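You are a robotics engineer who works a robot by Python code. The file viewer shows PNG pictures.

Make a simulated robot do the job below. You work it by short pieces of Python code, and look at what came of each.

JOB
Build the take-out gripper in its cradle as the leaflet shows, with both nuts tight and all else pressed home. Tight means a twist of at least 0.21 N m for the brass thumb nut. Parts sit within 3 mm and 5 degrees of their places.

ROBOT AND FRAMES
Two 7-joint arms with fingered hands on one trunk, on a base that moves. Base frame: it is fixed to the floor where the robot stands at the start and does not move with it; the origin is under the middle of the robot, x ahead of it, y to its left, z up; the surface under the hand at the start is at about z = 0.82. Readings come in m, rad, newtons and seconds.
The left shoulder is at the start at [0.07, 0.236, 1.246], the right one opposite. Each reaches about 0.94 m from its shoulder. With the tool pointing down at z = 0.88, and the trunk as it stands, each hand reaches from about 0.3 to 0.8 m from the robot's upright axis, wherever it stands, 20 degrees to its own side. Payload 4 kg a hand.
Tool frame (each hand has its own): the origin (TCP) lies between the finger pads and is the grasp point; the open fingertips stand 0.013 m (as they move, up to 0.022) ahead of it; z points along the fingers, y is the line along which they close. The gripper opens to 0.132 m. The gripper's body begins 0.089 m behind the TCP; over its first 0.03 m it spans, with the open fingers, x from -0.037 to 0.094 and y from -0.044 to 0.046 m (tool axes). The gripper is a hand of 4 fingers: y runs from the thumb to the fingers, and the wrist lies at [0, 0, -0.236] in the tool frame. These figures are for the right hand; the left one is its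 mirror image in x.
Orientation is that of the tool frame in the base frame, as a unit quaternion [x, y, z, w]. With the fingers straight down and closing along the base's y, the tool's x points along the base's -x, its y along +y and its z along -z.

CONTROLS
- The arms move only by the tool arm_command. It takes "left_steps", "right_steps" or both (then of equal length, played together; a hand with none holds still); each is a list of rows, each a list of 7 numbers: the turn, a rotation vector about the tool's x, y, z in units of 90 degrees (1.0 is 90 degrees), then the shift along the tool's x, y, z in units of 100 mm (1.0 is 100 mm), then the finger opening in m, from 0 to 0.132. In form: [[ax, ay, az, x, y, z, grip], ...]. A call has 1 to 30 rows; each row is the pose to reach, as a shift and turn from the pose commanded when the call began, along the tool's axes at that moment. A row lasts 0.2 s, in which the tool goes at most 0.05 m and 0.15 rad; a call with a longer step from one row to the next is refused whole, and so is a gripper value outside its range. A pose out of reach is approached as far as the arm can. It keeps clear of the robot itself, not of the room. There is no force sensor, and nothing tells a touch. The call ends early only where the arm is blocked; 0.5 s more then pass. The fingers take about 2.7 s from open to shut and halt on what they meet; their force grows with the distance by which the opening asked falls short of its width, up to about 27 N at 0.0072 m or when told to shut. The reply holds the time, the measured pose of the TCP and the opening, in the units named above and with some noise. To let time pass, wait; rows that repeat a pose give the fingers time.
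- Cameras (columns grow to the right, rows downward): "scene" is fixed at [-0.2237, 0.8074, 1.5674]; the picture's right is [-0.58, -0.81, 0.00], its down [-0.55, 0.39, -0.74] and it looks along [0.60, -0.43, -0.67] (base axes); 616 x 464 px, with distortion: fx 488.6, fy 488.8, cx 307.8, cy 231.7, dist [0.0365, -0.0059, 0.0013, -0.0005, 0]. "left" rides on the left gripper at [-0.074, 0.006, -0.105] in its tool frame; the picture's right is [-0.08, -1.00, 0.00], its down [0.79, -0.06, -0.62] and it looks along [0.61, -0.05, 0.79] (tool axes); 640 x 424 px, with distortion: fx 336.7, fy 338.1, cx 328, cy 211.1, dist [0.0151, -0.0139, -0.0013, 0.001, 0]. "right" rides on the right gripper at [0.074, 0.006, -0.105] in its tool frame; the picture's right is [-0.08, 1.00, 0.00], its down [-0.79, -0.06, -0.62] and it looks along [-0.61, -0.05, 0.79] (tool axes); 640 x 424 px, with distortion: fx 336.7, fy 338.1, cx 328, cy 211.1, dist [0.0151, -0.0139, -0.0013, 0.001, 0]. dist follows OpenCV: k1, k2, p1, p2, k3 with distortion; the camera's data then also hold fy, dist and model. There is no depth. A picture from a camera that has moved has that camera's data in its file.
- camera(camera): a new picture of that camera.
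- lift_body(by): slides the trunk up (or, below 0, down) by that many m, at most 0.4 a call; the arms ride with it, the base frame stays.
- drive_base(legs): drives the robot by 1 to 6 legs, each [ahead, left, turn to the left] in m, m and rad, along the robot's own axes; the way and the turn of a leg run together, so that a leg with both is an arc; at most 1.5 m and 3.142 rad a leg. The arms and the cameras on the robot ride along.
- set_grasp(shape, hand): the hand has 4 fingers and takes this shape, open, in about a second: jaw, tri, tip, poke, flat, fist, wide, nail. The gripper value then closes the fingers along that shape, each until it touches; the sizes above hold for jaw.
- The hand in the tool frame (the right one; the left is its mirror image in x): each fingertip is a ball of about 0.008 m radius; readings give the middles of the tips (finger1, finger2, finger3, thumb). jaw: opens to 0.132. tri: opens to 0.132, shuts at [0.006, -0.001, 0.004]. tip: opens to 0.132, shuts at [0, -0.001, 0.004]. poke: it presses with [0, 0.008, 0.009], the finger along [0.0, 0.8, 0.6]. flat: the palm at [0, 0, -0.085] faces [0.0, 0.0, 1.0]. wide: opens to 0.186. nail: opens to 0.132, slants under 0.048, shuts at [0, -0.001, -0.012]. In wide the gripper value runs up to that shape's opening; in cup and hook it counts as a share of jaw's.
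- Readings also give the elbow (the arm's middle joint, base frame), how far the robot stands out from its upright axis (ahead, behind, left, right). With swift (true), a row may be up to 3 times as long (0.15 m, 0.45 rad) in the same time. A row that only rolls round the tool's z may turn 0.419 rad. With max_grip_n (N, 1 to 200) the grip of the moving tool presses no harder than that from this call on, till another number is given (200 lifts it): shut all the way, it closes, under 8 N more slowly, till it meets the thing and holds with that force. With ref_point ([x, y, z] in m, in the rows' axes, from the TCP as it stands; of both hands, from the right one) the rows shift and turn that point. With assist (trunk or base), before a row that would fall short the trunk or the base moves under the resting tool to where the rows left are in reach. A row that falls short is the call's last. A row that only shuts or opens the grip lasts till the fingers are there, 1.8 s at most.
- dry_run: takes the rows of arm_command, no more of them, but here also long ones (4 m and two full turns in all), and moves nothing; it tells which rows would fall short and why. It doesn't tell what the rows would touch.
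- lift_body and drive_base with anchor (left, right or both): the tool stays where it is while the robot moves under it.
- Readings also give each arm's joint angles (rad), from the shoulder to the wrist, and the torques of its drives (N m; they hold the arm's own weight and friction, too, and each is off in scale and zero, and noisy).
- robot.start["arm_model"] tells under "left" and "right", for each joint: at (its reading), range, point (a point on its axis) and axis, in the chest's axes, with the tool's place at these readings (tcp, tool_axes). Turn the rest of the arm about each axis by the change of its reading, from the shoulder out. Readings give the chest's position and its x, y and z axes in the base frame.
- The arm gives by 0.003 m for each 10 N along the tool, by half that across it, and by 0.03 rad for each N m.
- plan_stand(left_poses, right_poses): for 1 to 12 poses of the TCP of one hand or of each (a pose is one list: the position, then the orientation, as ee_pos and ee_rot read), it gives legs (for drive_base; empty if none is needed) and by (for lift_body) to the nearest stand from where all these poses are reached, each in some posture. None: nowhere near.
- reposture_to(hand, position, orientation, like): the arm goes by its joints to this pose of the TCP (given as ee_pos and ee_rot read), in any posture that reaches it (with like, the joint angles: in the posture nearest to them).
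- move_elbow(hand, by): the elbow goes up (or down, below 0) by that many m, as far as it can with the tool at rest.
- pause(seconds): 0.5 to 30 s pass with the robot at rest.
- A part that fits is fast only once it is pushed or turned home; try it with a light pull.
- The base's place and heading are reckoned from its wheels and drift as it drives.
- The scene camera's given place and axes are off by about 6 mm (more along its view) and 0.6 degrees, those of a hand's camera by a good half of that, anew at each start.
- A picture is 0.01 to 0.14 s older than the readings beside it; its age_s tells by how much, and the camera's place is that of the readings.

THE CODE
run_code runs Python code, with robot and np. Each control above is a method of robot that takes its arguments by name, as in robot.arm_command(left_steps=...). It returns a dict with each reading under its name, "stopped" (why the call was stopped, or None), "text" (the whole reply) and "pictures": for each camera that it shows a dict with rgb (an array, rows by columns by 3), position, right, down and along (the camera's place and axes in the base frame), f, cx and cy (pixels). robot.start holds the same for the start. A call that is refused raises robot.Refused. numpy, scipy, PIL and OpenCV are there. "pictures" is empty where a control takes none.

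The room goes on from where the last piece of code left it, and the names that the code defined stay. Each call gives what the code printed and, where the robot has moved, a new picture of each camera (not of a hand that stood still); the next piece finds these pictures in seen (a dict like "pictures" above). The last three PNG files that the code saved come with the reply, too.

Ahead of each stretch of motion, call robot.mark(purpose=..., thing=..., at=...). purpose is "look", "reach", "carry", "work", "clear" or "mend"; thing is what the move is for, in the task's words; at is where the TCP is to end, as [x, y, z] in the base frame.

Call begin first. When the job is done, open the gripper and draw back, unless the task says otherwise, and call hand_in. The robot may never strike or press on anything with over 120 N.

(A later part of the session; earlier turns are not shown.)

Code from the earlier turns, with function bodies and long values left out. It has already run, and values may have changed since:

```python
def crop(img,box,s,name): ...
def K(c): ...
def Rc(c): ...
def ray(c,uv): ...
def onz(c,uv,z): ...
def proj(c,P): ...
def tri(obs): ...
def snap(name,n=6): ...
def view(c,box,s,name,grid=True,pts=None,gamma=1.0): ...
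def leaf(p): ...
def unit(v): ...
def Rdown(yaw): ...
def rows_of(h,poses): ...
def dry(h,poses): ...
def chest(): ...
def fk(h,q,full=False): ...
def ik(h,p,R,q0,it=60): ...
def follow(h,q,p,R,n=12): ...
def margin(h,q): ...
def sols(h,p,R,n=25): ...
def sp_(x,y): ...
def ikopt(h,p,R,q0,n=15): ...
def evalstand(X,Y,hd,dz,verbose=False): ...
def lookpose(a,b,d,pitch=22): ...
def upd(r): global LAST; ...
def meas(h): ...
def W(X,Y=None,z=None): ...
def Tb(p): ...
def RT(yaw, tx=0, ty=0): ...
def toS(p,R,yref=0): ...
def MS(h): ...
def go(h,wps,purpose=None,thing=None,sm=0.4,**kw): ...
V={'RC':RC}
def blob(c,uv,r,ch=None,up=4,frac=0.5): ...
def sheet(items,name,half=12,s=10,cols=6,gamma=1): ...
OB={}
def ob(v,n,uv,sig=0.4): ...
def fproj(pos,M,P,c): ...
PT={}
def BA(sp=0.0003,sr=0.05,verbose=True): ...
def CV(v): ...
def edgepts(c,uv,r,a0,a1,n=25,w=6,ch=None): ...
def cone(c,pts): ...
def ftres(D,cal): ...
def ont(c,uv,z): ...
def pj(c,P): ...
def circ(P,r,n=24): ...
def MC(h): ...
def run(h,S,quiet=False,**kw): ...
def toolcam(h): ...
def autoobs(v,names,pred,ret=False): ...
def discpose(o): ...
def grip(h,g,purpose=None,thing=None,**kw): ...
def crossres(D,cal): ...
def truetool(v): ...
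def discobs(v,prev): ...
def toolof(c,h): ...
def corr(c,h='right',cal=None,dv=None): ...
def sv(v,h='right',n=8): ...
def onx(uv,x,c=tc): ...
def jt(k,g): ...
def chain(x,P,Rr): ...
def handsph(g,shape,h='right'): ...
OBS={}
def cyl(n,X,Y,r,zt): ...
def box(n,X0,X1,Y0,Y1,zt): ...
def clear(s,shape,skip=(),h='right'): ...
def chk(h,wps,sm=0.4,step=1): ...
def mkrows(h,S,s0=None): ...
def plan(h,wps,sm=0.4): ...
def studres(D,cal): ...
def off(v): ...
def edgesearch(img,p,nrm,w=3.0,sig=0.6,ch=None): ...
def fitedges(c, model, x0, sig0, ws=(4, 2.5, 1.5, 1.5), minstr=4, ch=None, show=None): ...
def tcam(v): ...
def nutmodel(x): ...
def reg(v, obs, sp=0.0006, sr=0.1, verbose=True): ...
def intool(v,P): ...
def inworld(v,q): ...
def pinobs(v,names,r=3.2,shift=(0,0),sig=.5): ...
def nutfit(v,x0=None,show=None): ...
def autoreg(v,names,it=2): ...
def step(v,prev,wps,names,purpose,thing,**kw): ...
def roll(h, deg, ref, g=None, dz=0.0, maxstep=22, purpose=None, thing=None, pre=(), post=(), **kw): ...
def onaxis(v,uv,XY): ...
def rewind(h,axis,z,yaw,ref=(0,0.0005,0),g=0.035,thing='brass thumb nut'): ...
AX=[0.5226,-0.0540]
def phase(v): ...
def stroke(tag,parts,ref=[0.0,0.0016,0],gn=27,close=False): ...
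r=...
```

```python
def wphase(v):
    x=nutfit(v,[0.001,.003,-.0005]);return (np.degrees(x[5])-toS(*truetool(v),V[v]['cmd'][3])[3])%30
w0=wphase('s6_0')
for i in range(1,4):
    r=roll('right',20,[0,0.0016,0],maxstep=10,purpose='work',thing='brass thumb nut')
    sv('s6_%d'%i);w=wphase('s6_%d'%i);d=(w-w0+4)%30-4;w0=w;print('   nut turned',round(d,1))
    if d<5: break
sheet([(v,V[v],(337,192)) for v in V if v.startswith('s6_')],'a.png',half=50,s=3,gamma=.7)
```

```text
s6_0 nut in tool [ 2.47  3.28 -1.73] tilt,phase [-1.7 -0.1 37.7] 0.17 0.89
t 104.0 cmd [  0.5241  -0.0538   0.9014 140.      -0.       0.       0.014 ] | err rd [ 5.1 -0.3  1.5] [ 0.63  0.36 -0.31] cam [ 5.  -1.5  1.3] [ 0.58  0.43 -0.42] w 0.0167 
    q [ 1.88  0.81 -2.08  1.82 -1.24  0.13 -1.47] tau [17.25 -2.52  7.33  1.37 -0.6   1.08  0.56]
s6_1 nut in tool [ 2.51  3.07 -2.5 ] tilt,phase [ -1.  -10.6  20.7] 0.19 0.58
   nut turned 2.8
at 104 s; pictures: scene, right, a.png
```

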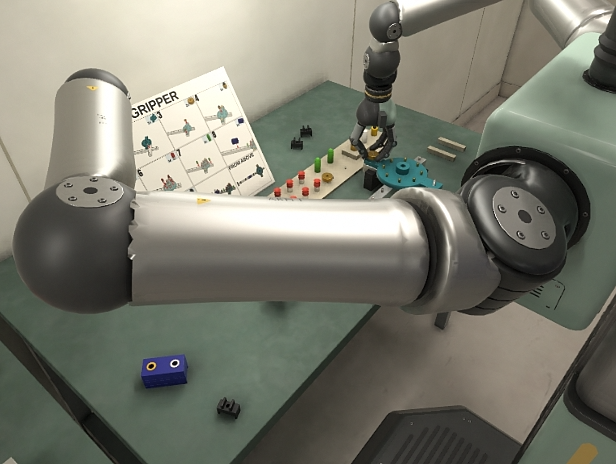

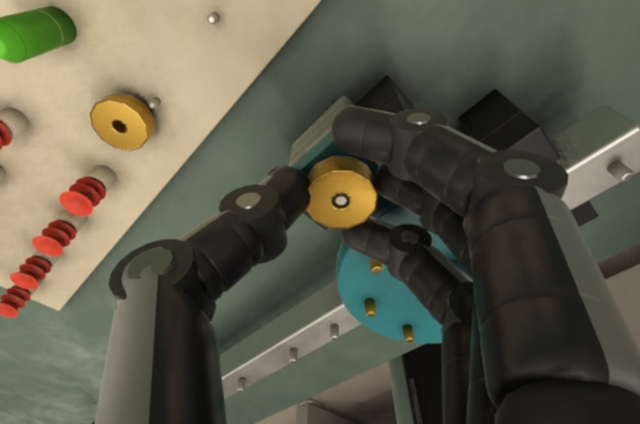

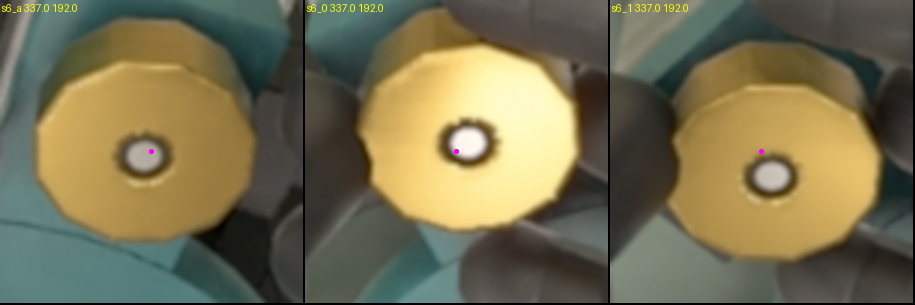

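```python
x=nutfit('s6_1',[-.004,.003,-.0005]);print((np.degrees(x[5])-140.6)%30,(9.8-160.3)%30)
cyl('nutF',.5243,-.0533,.014,.904);OBS.pop('nut2')
print([(y,)+clear(np.r_[PT['nut1'][:2],.8432,y,0,0,.035],'jaw',['nut1']) for y in range(100,155,6)])
r=go('right',[dict(g=0.036,T=0.5),dict(dz=0.022,v=0.08)],'clear','brass thumb nut')
sv('f1')
r=go('right',[dict(p=[0.56,-0.015,0.93],yaw=128),dict(p=[0.6022,0.0237,0.885],yaw=117,g=0.035,v=0.15)],'reach','brass thumb nut')
sv('m1')
view(V['f1'],(200,40,500,320),3,'a.png',gamma=.7)
view(V['m1'],(100,20,640,424),2.5,'b.png',gamma=.8,pts=pj(corr(V['m1']),np.array([PT[n] for n in ['nut1','tpin','cup7','cup6','cup3','cup2','g2']])))
```

```text
s6_1 nut in tool [-2.57  2.83 -1.71] tilt,phase [ 0.3 -0.2 20.8] 0.16 0.93
0.17441851292507238 29.5
[(100, np.float64(2.9), 'g1'), (106, np.float64(7.5), 'g1'), (112, np.float64(11.9), 'g1'), (118, np.float64(10.2), 'cup3'), (124, np.float64(7.2), 'cup3'), (130, np.float64(5.0), 'cup3'), (136, np.float64(3.7), 'cup3'), (142, np.float64(3.5), 'cup3'), (148, np.float64(4.4), 'cup3'), (154, np.float64(6.2), 'cup3')]
t 105.9 cmd [  0.5241  -0.0538   0.9234 140.      -0.       0.       0.036 ] | err rd [0.6 0.1 1.6] [-0.07  0.    0.  ] cam [0.8 0.5 0.5] [ 0.05 -0.   -0.07] w 0.0367 
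    q [ 1.92  0.82 -2.06  1.83 -1.28  0.16 -1.45] tau [19.28 -3.49  8.56 -1.09 -0.09 -0.28  0.18]
t 107.6 cmd [  0.6022   0.0237   0.885  117.      -0.       0.       0.035 ] | err rd [1.6 0.5 0.3] [ 0.35  0.2  -0.3 ] cam [ 2.   0.6 -0.1] [ 0.09  0.26 -0.37] w 0.036 
    q [ 1.75  0.5  -2.    1.45 -1.25  0.18 -1.09] tau [23.57 -0.8   8.97 -0.3   0.02 -0.43  0.24]
at 108 s; pictures: scene, right, a.png, b.png
```

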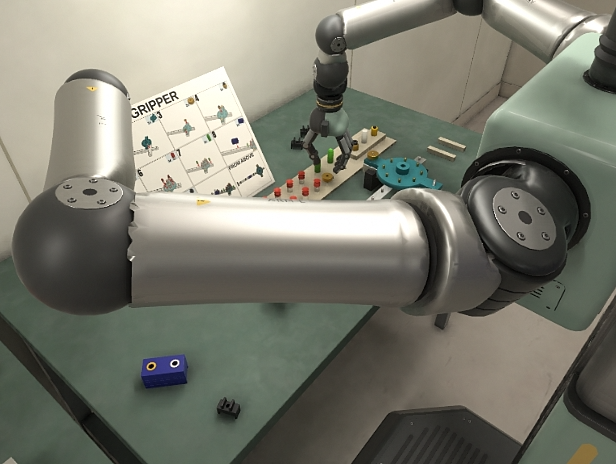

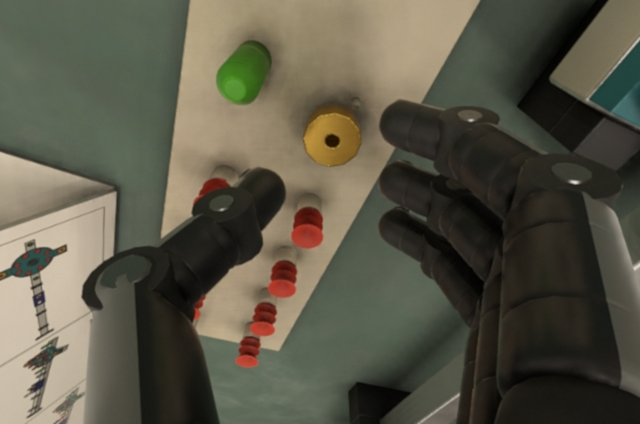

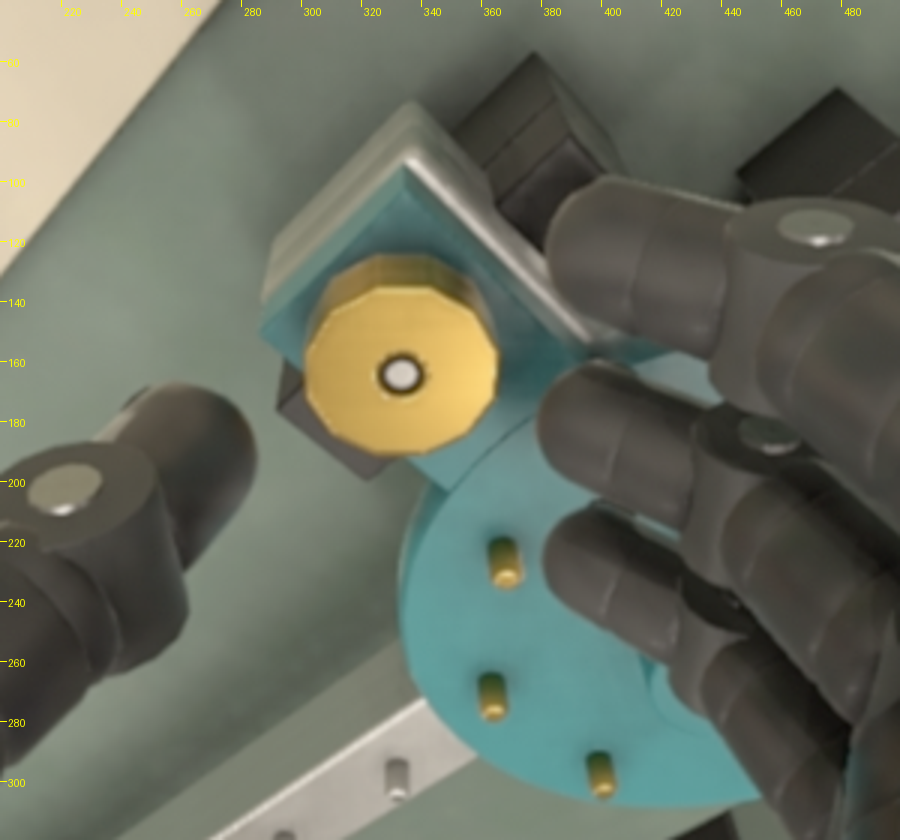

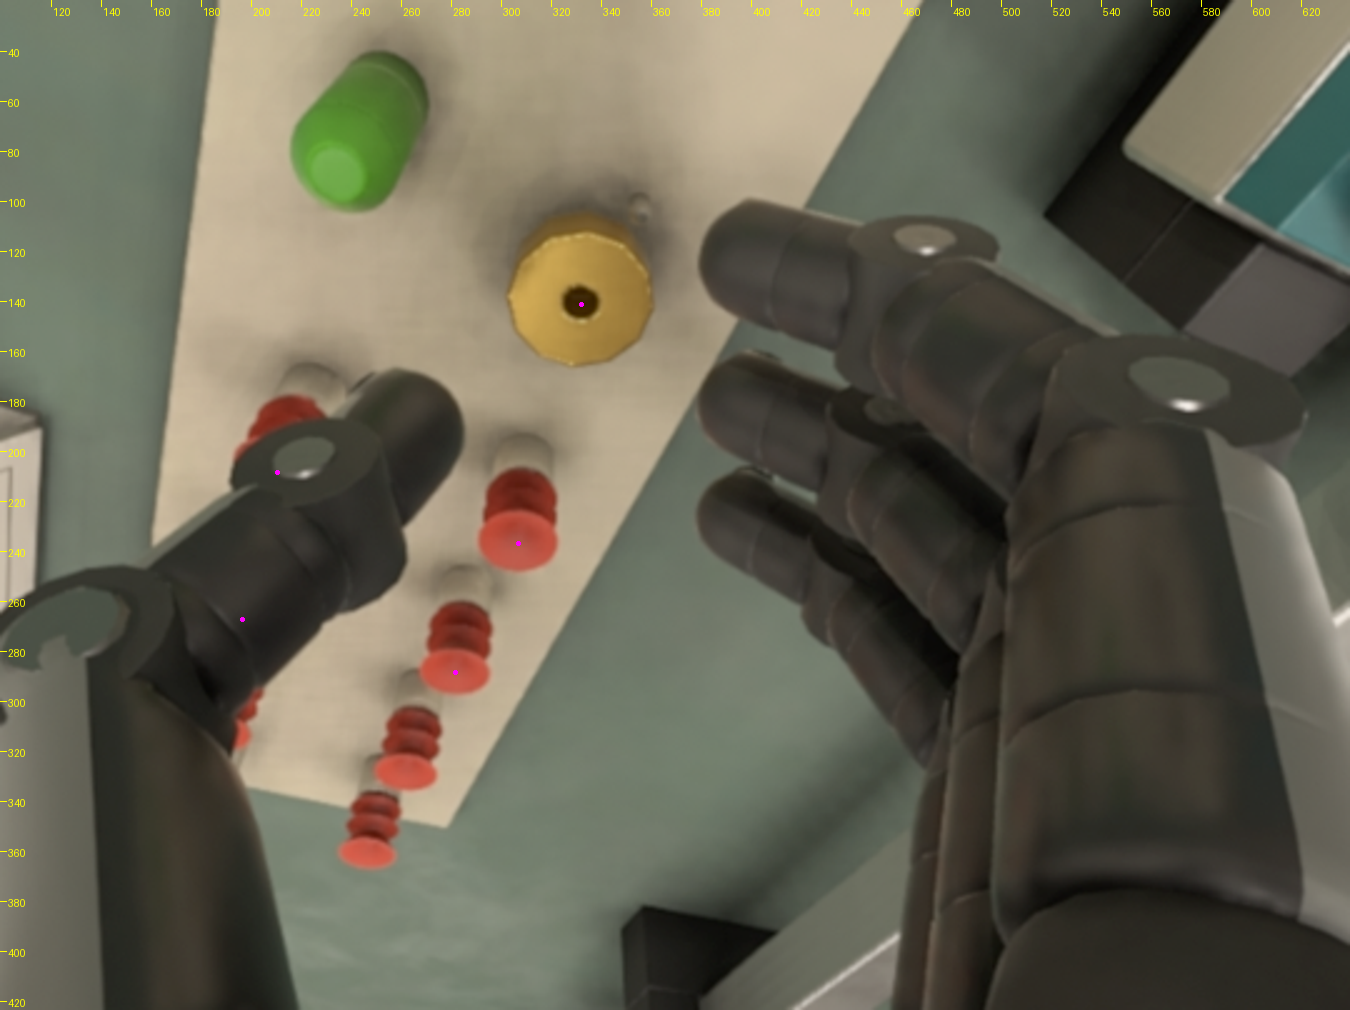

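```python
m1=V['m1']
ob('m1','nut1',blob(m1,(331.5,140),7.5));ob('m1','cup7',(306.5,235.6),.6);ob('m1','cup6',(281.2,288),.6);ob('m1','cup5',(262,328.2),.6);ob('m1','cup4',(246.4,360.3),.6);ob('m1','g1',(234.2,89),.6);ob('RC','g1',(228.6,134.7),.6)
reg('m1',[(PT[n],uv,s) for (v,n),(uv,s) in OB.items() if v=='m1' and n in PT]);o=off('m1')
PT['g1']=Tb(tri([(CV('m1'),OB[('m1','g1')][0]),(CV('RC'),OB[('RC','g1')][0])])[0]);print(PT['g1'])
r=go('right',[dict(X=PT['nut1'][0]-o[0],Y=PT['nut1'][1]-o[1],z=0.865,yaw=116,v=0.08),dict(z=0.8430-o[2],v=0.05)],'reach','brass thumb nut')
sv('m2');x=nutfit('m2',[0,0,0])
assert abs(x[1])<.0025
r=grip('right',0.018,max_grip_n=12);print(r['right_fingertips']);sv('m3');x=nutfit('m3',[0,.002,0])
r=go('right',[dict(dz=0.012,v=0.05),dict(z=0.90,v=0.12),dict(z=0.94,X=0.56,Y=0.01,yaw=128),dict(X=0.37,Y=-0.052,z=0.937,yaw=195),dict(X=0.3535,Y=-0.0545,z=0.930,yaw=205,v=0.1)],'carry','brass thumb nut')
sv('m4');x=nutfit('m4',[0,.002,0.001])
view(V['m4'],(100,0,640,340),2.8,'a.png',gamma=.7,pts=pj(corr(V['m4']),np.array([PT[n] for n in ['P0','P7','P6','P5','studN','bN','cN1']])))
```

```text
m1 dv [-0.32  0.21  0.27] [ 0.01  0.01 -0.  ] res [[-0.0, 0.0], [0.1, 0.5], [0.2, -0.3], [-0.1, -0.1], [-0.1, 0.1]]
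true-cmd [1.58 0.84 0.38] [ 0.22  0.22 -0.33]
[0.6482 0.0088 0.867 ]
t 109.0 cmd [  0.6019   0.0237   0.8426 116.      -0.       0.       0.035 ] | err rd [ 0.8  1.2 -0.8] [ 0.23  0.19 -0.31] cam [ 2.1  0.5 -0.5] [ 0.17  0.25 -0.36] w 0.036 
    q [ 1.68  0.48 -2.03  1.41 -1.18  0.15 -1.09] tau [23.93 -0.85  8.58 -0.6  -0.01 -0.42  0.16]
m2 nut in tool [ 0.16 -0.38 -1.17] tilt,phase [-1.  -1.6 37.7] 0.13 1.0
t 110.5 cmd [  0.6019   0.0237   0.8426 116.      -0.       0.       0.018 ] | err rd [2.4 0.8 2.1] [ 0.23  0.19 -0.31] cam [2.5 0.9 1.1] [ 0.2   0.24 -0.41] w 0.0203 
    q [ 1.68  0.48 -2.03  1.41 -1.18  0.15 -1.09] tau [22.66 -0.71  7.16 -0.4  -0.64 -0.35  0.16]
[[0.0234, 0.0132, 0.0041], [0.0005, 0.0218, 0.0066], [-0.0226, 0.0107, 0.0031], [0.0, -0.0176, 0.0015]]
m3 nut in tool [ 0.74  3.63 -2.22] tilt,phase [ 5.1 -0.9  4.9] 0.08 0.89
t 114.2 cmd [  0.3535  -0.0545   0.93   205.      -0.       0.       0.018 ] | err rd [ 0.9 -1.   1.5] [-0.12  0.02 -0.23] cam [ 2.6 -0.3  0.2] [-0.25  0.08 -0.4 ] w 0.0188 
    q [ 2.13  1.07 -2.2   2.47 -1.29  0.06 -2.24] tau [12.18 -5.72  7.05  0.12 -0.01 -0.29  0.18]
m4 nut in tool [ 0.35  1.6  -0.42] tilt,phase [ 0.9 -2.   4.3] 0.23 0.98
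at 114 s; pictures: scene, right, a.png
```

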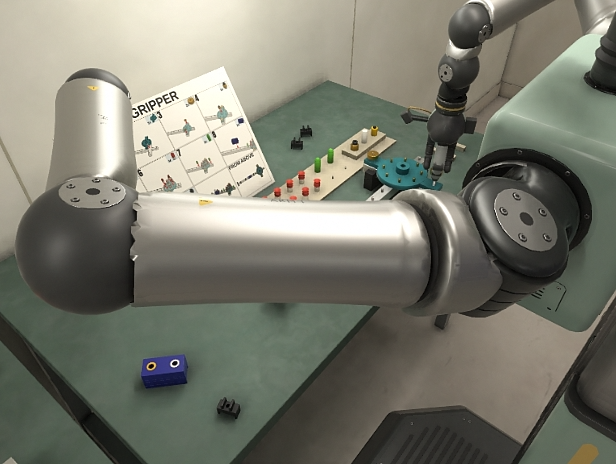

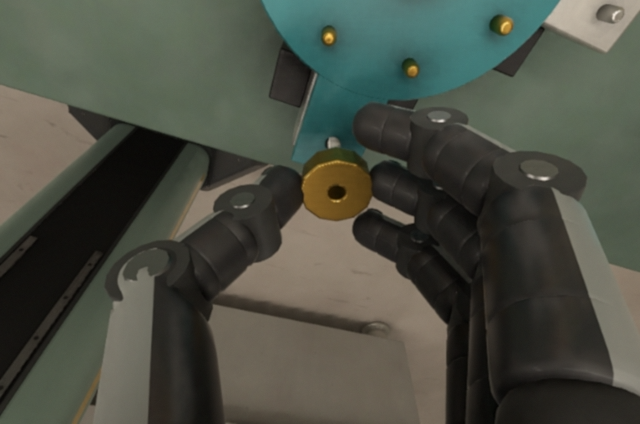

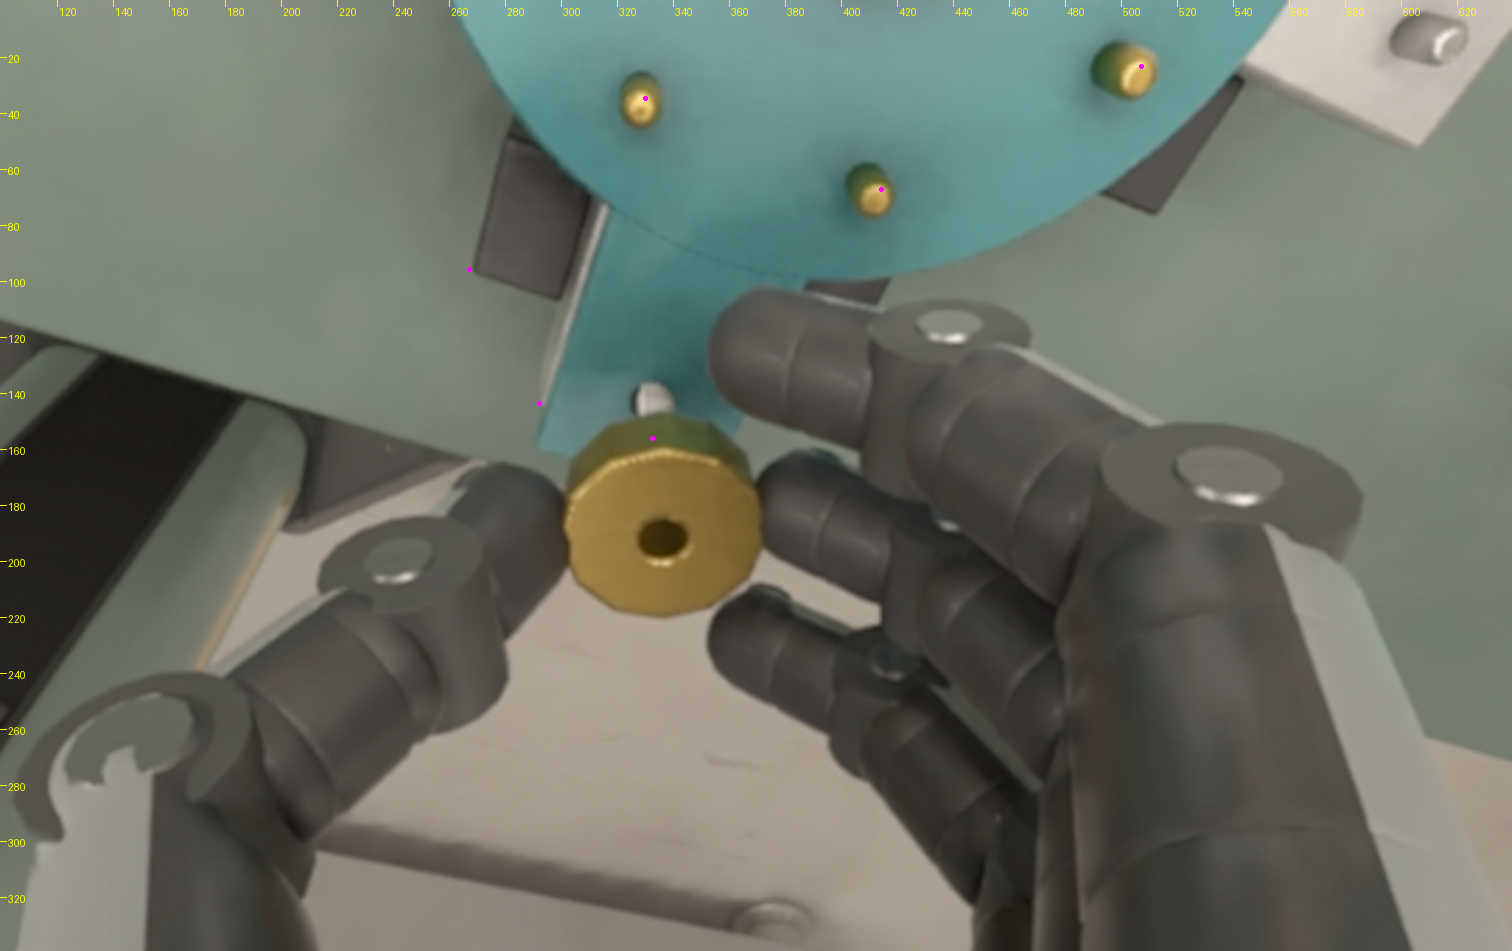

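```python
m4=V['m4']
ob('m4','bN',(268.4,96.6),.5);ob('m4','peg7',(617,15.6),.6)
obs=[(PT['bN'],(268.4,96.6),.5),(PT['peg7'],(617,15.6),.8),(PT['P7'],(328.4,37.6),1.2),(PT['P6'],(412,70.5),1.5),(PT['P5'],(505.3,27.4),1.5),(np.r_[PT['studN'][:2],.8873],(333,142.5),.8)]
reg('m4',obs);o=off('m4')
def atz(v,uv,z):
    c=tcam(v);d=ray(c,uv);return c['position']+d*(z-c['position'][2])/d[2]
uv=proj(tcam('m4'),x[:3]);q=atz('m4',uv,0.0008);print(q);b=q+[0,-.0003,.0165]
print('nut bottom',inworld('m4',b),'stud',PT['studN'],PT['studN']-inworld('m4',b))
sheet([('base',m4,np.r_[[(333,142.5)],pj(CV('m4'),circ(np.r_[PT['studN'][:2],.8873],.003,12))])],'a.png',half=20,s=12,gamma=.7)
```

```text
m4 dv [ 0.44  0.58 -0.47] [0.07 0.11 0.09] res [[-0.3, 0.7], [-2.9, -1.3], [2.7, -0.7], [3.4, -0.9], [3.0, -1.3], [-0.4, 0.3]]
true-cmd [ 2.33 -0.23  0.37] [-0.1  -0.03 -0.22]
[-0.0005  0.0016  0.0008]
nut bottom [ 0.3559 -0.0562  0.9131] stud [ 0.3545 -0.0562  0.9016] [-0.0014  0.     -0.0114]
at 114 s; pictures: a.png
```

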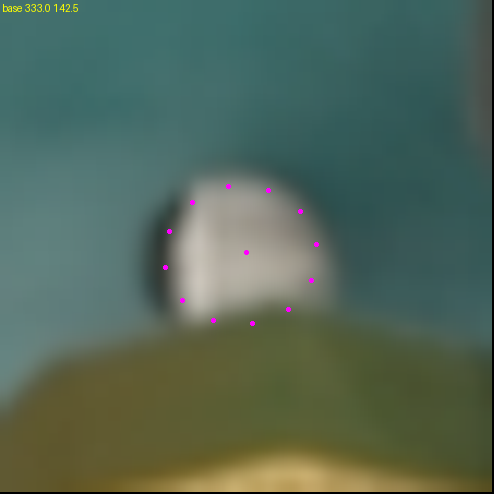

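```python
r=go('right',[dict(dX=-0.0014,dY=-0.0001,dz=-0.007,v=0.04),dict(dz=-0.009,v=0.02)],'carry','brass thumb nut')
sv('m5');x=nutfit('m5',[0,.002,0.001]);print(proj(tcam('m5'),x[:3]),uv)
view(V['m5'],(240,0,540,240),4,'a.png',gamma=.7,pts=pj(corr(V['m5']),np.array([PT[n] for n in ['P0','P7','P6','P5','studN','bN','cN1']])))
```

```text
t 115.9 cmd [  0.3521  -0.0546   0.914  205.      -0.       0.       0.018 ] | err rd [1.1 1.7 3.2] [-0.12  0.02 -0.23] cam [1.3 2.6 2.7] [-0.22  0.04 -0.35] w 0.0194 
    q [ 2.09  1.06 -2.22  2.46 -1.27  0.01 -2.24] tau [11.87 -5.83  6.35 -0.21 -0.03 -0.62  0.1 ]
m5 nut in tool [ 0.81  0.97 -4.06] tilt,phase [-1.1 -0.9  3.1] 0.14 0.96
[334.7111 197.4335] [336.3377 192.4828]
at 116 s; pictures: scene, right, a.png
```

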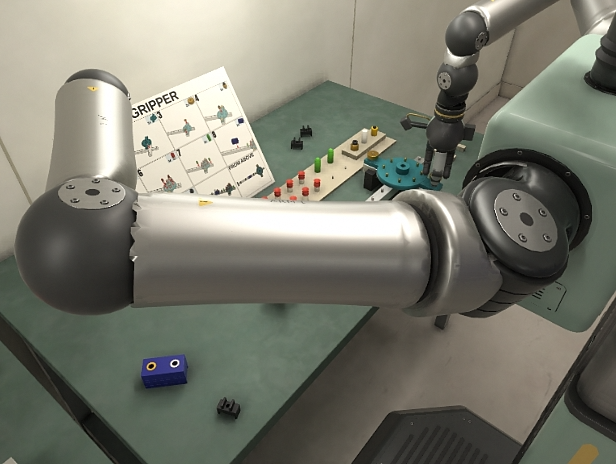

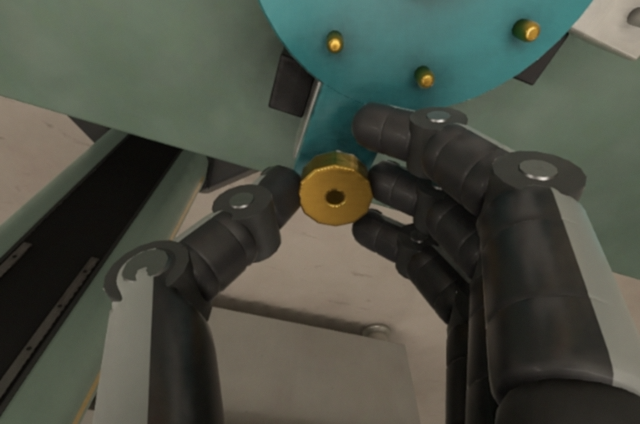

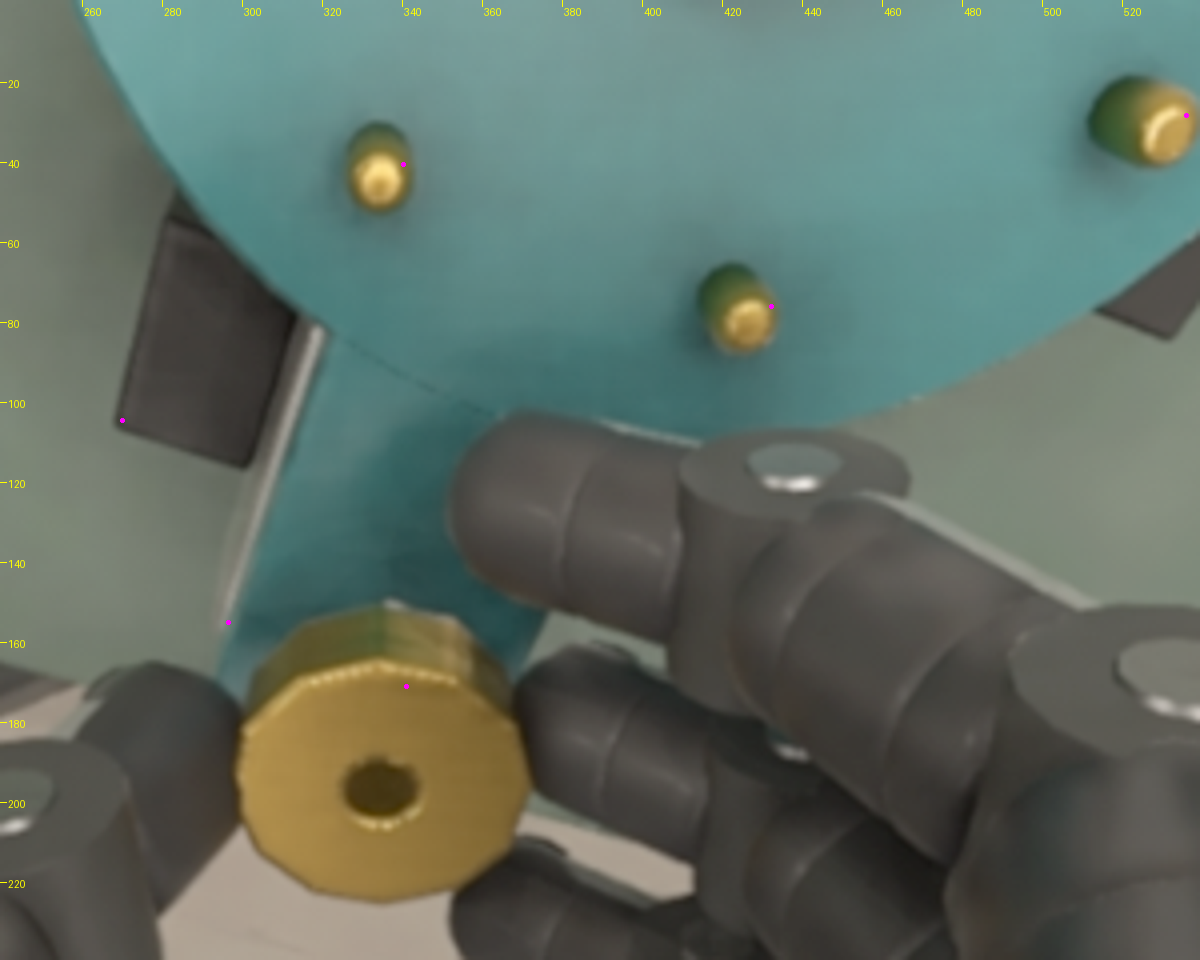

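```python
PT['Q7']=ont(CV('m4'),(328.4,37.6),.8958);PT['Q6']=ont(CV('m4'),(412,70.5),.8958);PT['Q5']=ont(CV('m4'),(505.3,27.4),.8958);print(PT['Q7'],PT['P7'],PT['Q6'],PT['Q5'])
reg('m5',[(PT['bN'],(268,106.6),.5),(PT['Q7'],(334.7,44.6),.5),(PT['Q6'],(426.3,80.5),.5),(PT['Q5'],(531,34),.5)]);o=off('m5')
uv5=proj(tcam('m5'),x[:3]);print('stud top in tool',intool('m5',PT['studN'])*1e3)
for z in [-.003,-.002,-.001]: print(atz('m5',uv5,z)*1e3)
```

```text
[ 0.3974 -0.0379  0.8958] [ 0.398  -0.0388  0.896 ] [ 0.3979 -0.0724  0.8958] [ 0.4226 -0.0966  0.8958]
m5 dv [ 1.17 -0.27 -0.96] [-0.    0.04  0.08] res [[0.2, 0.4], [0.3, 0.1], [0.0, -0.2], [-0.3, -0.5]]
true-cmd [2.27 1.57 2.  ] [-0.09 -0.01 -0.28]
stud top in tool [-1.1387  2.858  14.3737]
[ 0.0337  0.9365 -3.    ]
[-0.6933  0.9069 -2.    ]
[-1.4203  0.8773 -1.    ]
at 116 s; pictures: none, as the robot has not moved
```

```python
r=go('right',[dict(dX=0.0003,dY=-0.0021,dz=0.0005,v=0.004)],'mend','brass thumb nut')
sv('m6');x=nutfit('m6',[0,.001,-0.002])
def qobs(v,names,ch=[1,0,0]):
    for k in range(2):
        obs=[]
        for n in names:
            c=CV(v);uv=pj(c,PT[n]);dist=np.linalg.norm(W(PT[n])-c['position'])
            if not(8<uv[0]<632 and 8<uv[1]<416): continue
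            obs.append((PT[n],blob(V[v],uv,337*.002/dist,ch),.5))
        reg(v,obs,verbose=k==1)
    return off(v)
o=qobs('m6',['Q7','Q6','Q5']);print('stud top in tool',intool('m6',PT['studN'])*1e3,atz('m6',proj(tcam('m6'),x[:3]),-.002)*1e3)
view(V['m6'],(240,0,540,240),4,'a.png',gamma=.7,pts=pj(CV('m6'),np.array([PT[n] for n in ['Q7','Q6','Q5','studN','bN','cN1']])))
```

```text
t 117.2 cmd [  0.3524  -0.0567   0.9145 205.      -0.       0.       0.018 ] | err rd [0.5 2.2 0. ] [-0.12  0.02 -0.23] cam [ 1.3  2.3 -0.5] [-0.18  0.11 -0.32] w 0.0192 
    q [ 2.09  1.07 -2.22  2.46 -1.27  0.   -2.25] tau [12.79 -5.71  7.8   0.36 -0.31 -0.46  0.27]
m6 nut in tool [ 0.6   1.71 -3.18] tilt,phase [0.8 0.7 1.7] 0.18 0.93
m6 dv [ 1.43 -0.62  0.  ] [-0.01 -0.02 -0.05] res [[0.2, -0.2], [-0.0, -0.2], [0.1, 0.3]]
true-cmd [ 2.14  1.26 -0.24] [-0.2   0.08 -0.29]
stud top in tool [-0.2903  0.5992 12.6234] [-0.2537  1.6844 -2.    ]
at 117 s; pictures: scene, a.png
```

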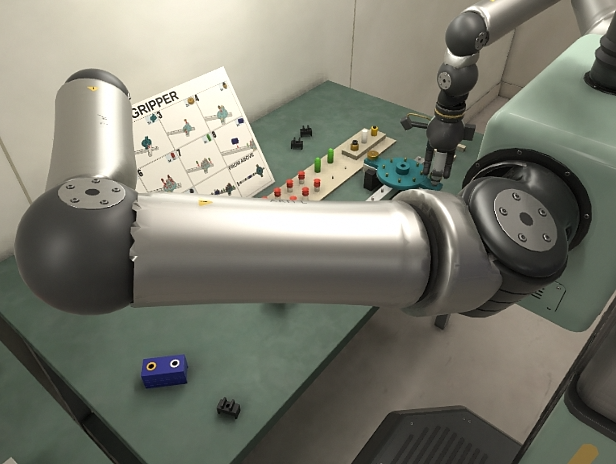

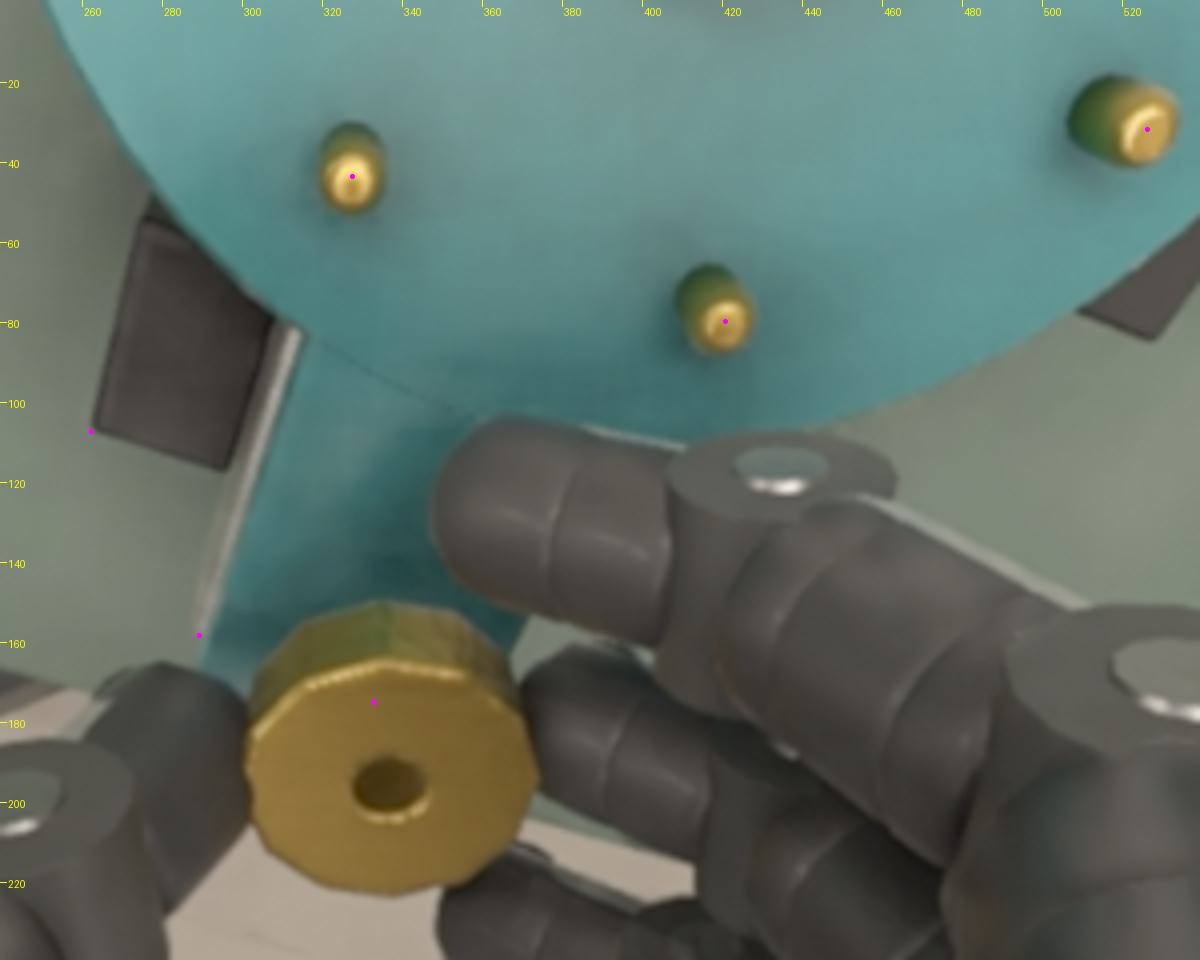

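```python
r=go('right',[dict(dY=0.0003,dz=-0.0105,v=0.02)],'carry','brass thumb nut')
sv('m7');x=nutfit('m7',[0,.001,-0.002]);o=qobs('m7',['Q7','Q6','Q5']);uv=proj(tcam('m7'),x[:3])
print('stud top in tool',intool('m7',PT['studN'])*1e3,onaxis('m7',uv,PT['studN']))
view(V['m7'],(240,0,540,240),4,'a.png',gamma=.7,pts=pj(CV('m7'),np.array([PT[n] for n in ['Q7','Q6','Q5','studN','bN','cN1']])))
```

```text
t 118.7 cmd [  0.3524  -0.0564   0.904  205.      -0.       0.       0.018 ] | err rd [1.6 1.7 1.9] [-0.12  0.02 -0.23] cam [2.2 0.3 1.6] [-0.13  0.05 -0.33] w 0.0187 
    q [ 2.06  1.06 -2.23  2.45 -1.26 -0.02 -2.26] tau [12.95 -4.32  6.32  0.53 -0.6  -0.29  0.18]
m7 nut in tool [ 1.18  1.21 -3.52] tilt,phase [ 0.  -1.2 30.7] 0.2 1.0
m7 dv [ 0.04  0.34 -0.41] [-0.    0.01 -0.03] res [[0.0, -0.2], [0.0, -0.2], [-0.1, 0.3]]
true-cmd [2.05 1.31 1.34] [-0.16  0.03 -0.28]
stud top in tool [-0.3627  0.9992  3.7045] (np.float64(0.906702214238176), np.float64(0.00013340538412686095))
at 119 s; pictures: scene, right, a.png
```

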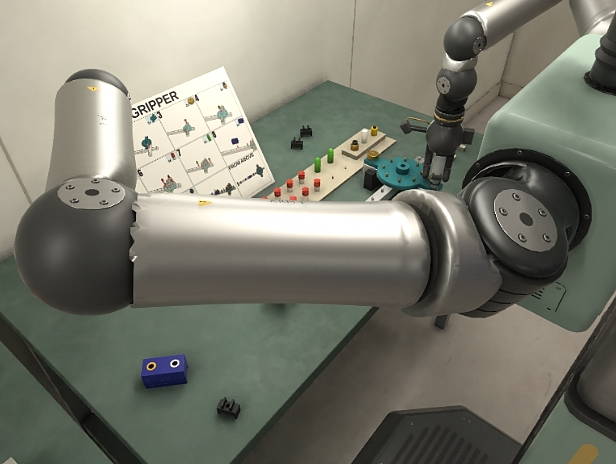

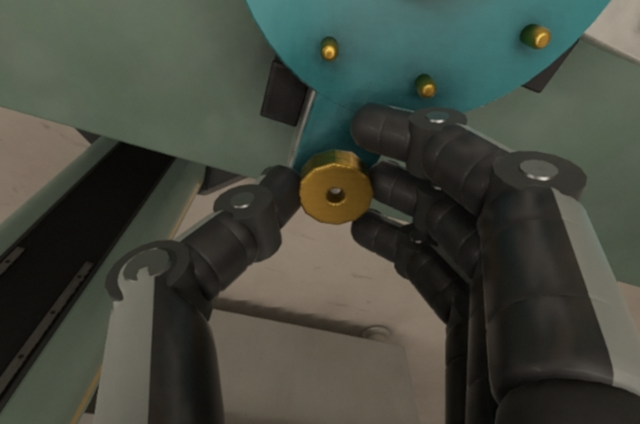

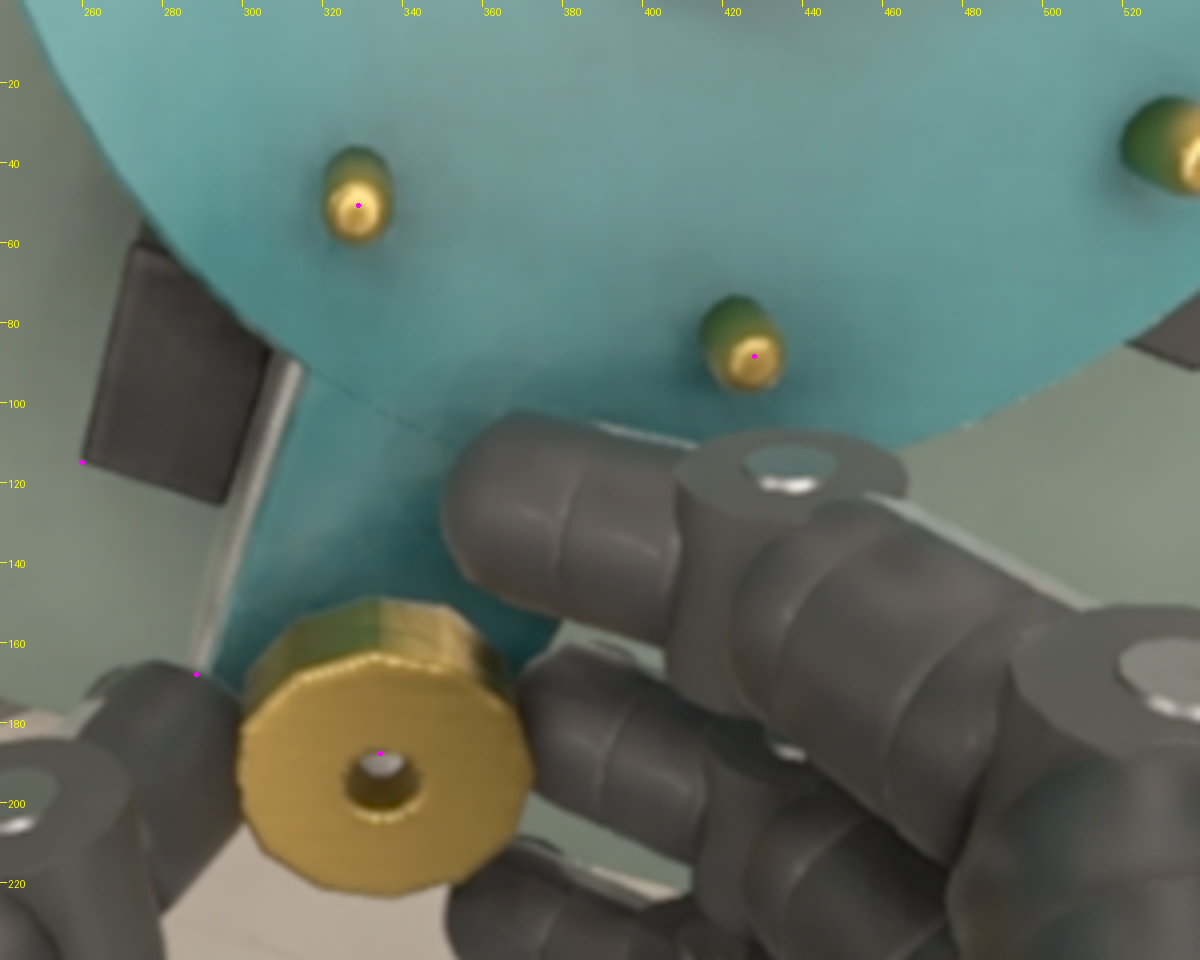

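```python
r=roll('right',285,[-0.0002,0.0012,0],dz=-0.0002,purpose='work',thing='brass thumb nut',max_grip_n=16)
sv('t1');phase('t1')
AX=[0.3529,-0.0571]
r=rewind('right',AX,0.9045,233)
sv('t2_a');phase('t2_a')
sheet([(v,V[v],(337,192)) for v in ['m7','t1','t2_a']],'a.png',half=60,s=4,gamma=.7)
```

```text
t 121.9 cmd [  0.3515  -0.0576   0.9038 -80.      -0.       0.       0.018 ] | err rd [0.5 0.2 0.6] [-0.19 -0.25 -0.07] cam [0.3 1.4 0.2] [-0.03 -0.07 -0.13] w 0.0188 
    q [ 1.96  1.1  -2.13  2.44 -1.31 -0.04  2.7 ] tau [12.88 -3.37  6.81 -0.09 -0.64 -0.6   0.11]
t1 nut in tool [ 1.61  1.91 -4.73] tilt,phase [-0.4 -1.3 12.6] 0.21 0.98
t 126.7 cmd [  0.3525  -0.0568   0.9045 233.      -0.       0.       0.035 ] | err rd [ 0.4 -0.3  0.8] [0.24 0.22 0.08] cam [ 1.1  0.5 -0. ] [ 0.08  0.29 -0.  ] w 0.0346 
    q [ 2.05  1.07 -2.23  2.44 -1.25 -0.04 -2.77] tau [13.39 -4.07  7.52  0.76 -0.02 -0.36  0.17]
t2_a nut in tool [ 1.84  0.14 -3.89] tilt,phase [ 0.1 -1.3 26.8] 0.18 0.96
at 127 s; pictures: scene, right, a.png
```

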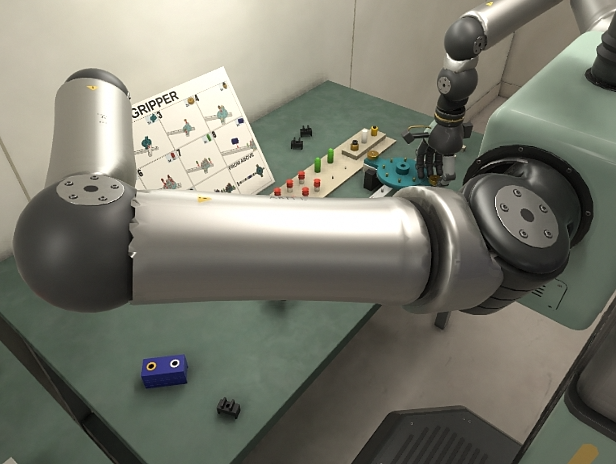

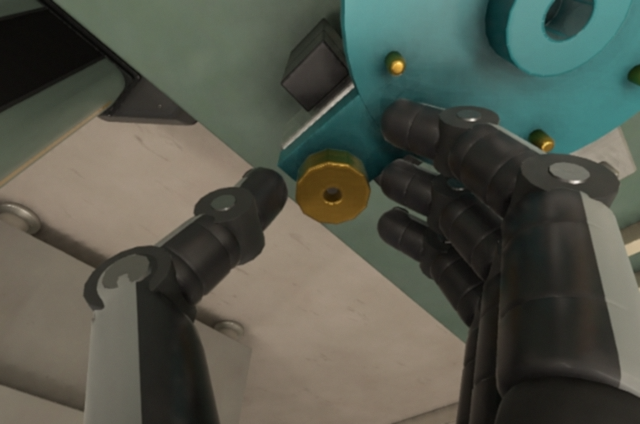

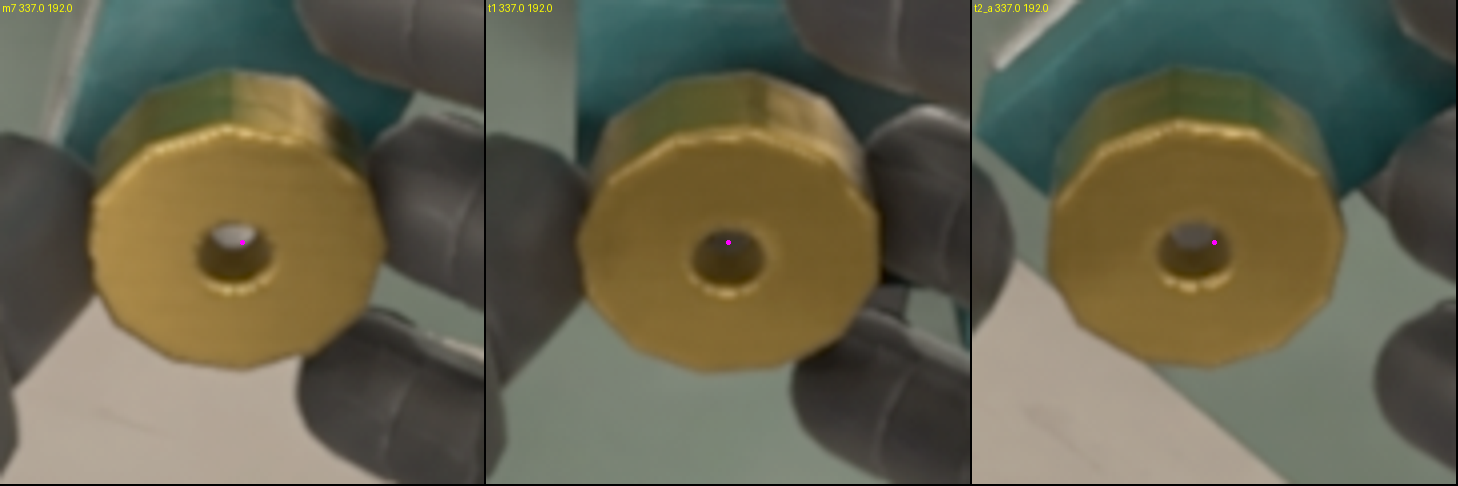

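```python
def fullstroke(tag,deg,gn=16):
    r=roll('right',deg,[0,0.0014,0],g=0.017,pre=[0.017],dz=-deg/360*.001,purpose='work',thing='brass thumb nut',max_grip_n=gn);sv(tag);phase(tag);return r
r=fullstroke('t2',313)
r=rewind('right',AX,0.9040,233);sv('t3_a');phase('t3_a')
r=fullstroke('t3',313)
r=rewind('right',AX,0.9033,233);sv('t4_a');phase('t4_a')
sheet([(v,V[v],(333,194)) for v in ['t2_a','t3_a','t4_a']],'a.png',half=44,s=6,gamma=.6)
```

```text
t 131.0 cmd [  0.3522  -0.0579   0.9036 -80.      -0.       0.       0.017 ] | err rd [0.4 1.8 0.4] [-0.25 -0.1  -0.4 ] cam [1.3 2.4 0.7] [-0.24  0.06 -0.35] w 0.0194 
    q [ 1.97  1.09 -2.14  2.44 -1.3  -0.04  2.7 ] tau [12.98 -3.6   7.4  -0.36 -0.17 -0.65  0.27]
t2 nut in tool [ 1.9   1.55 -3.67] tilt,phase [ 0.2 -0.9 27.8] 0.17 0.96
t 135.9 cmd [  0.3525  -0.0568   0.904  233.      -0.       0.       0.035 ] | err rd [ 0.6  0.1 -0.4] [ 0.14  0.15 -0.07] cam [ 2.3 -0.   0.3] [ 0.22  0.25 -0.07] w 0.0349 
    q [ 2.04  1.07 -2.23  2.44 -1.25 -0.04 -2.76] tau [13.82 -4.2   7.81  0.85 -0.01 -0.25  0.09]
t3_a nut in tool [ 1.83  1.34 -4.1 ] tilt,phase [-0.  -1.4 10.6] 0.16 1.0
t 140.6 cmd [  0.3522  -0.0579   0.9031 -80.      -0.       0.       0.017 ] | err rd [1.3 1.3 2.3] [ 0.   -0.08 -0.08] cam [0.7 1.2 0.4] [-0.   -0.03 -0.15] w 0.0192 
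    q [ 1.97  1.1  -2.13  2.44 -1.31 -0.04  2.69] tau [12.47 -3.55  6.17  0.47 -0.17 -0.48  0.15]
t3 nut in tool [ 2.04  1.57 -3.44] tilt,phase [-0.2 -1.  10.8] 0.18 0.93
t 145.5 cmd [  0.3525  -0.0568   0.9033 233.      -0.       0.       0.035 ] | err rd [0.9 1.3 1.7] [-0.02  0.04 -0.11] cam [0.9 2.  1.2] [ 0.1   0.15 -0.16] w 0.0353 
    q [ 2.05  1.07 -2.23  2.45 -1.25 -0.04 -2.76] tau [13.62 -4.41  7.14  1.05 -0.1  -0.24  0.19]
t4_a nut in tool [ 1.64  1.55 -3.41] tilt,phase [ 0.4 -1.4 24.4] 0.2 1.0
at 145 s; pictures: scene, a.png
```

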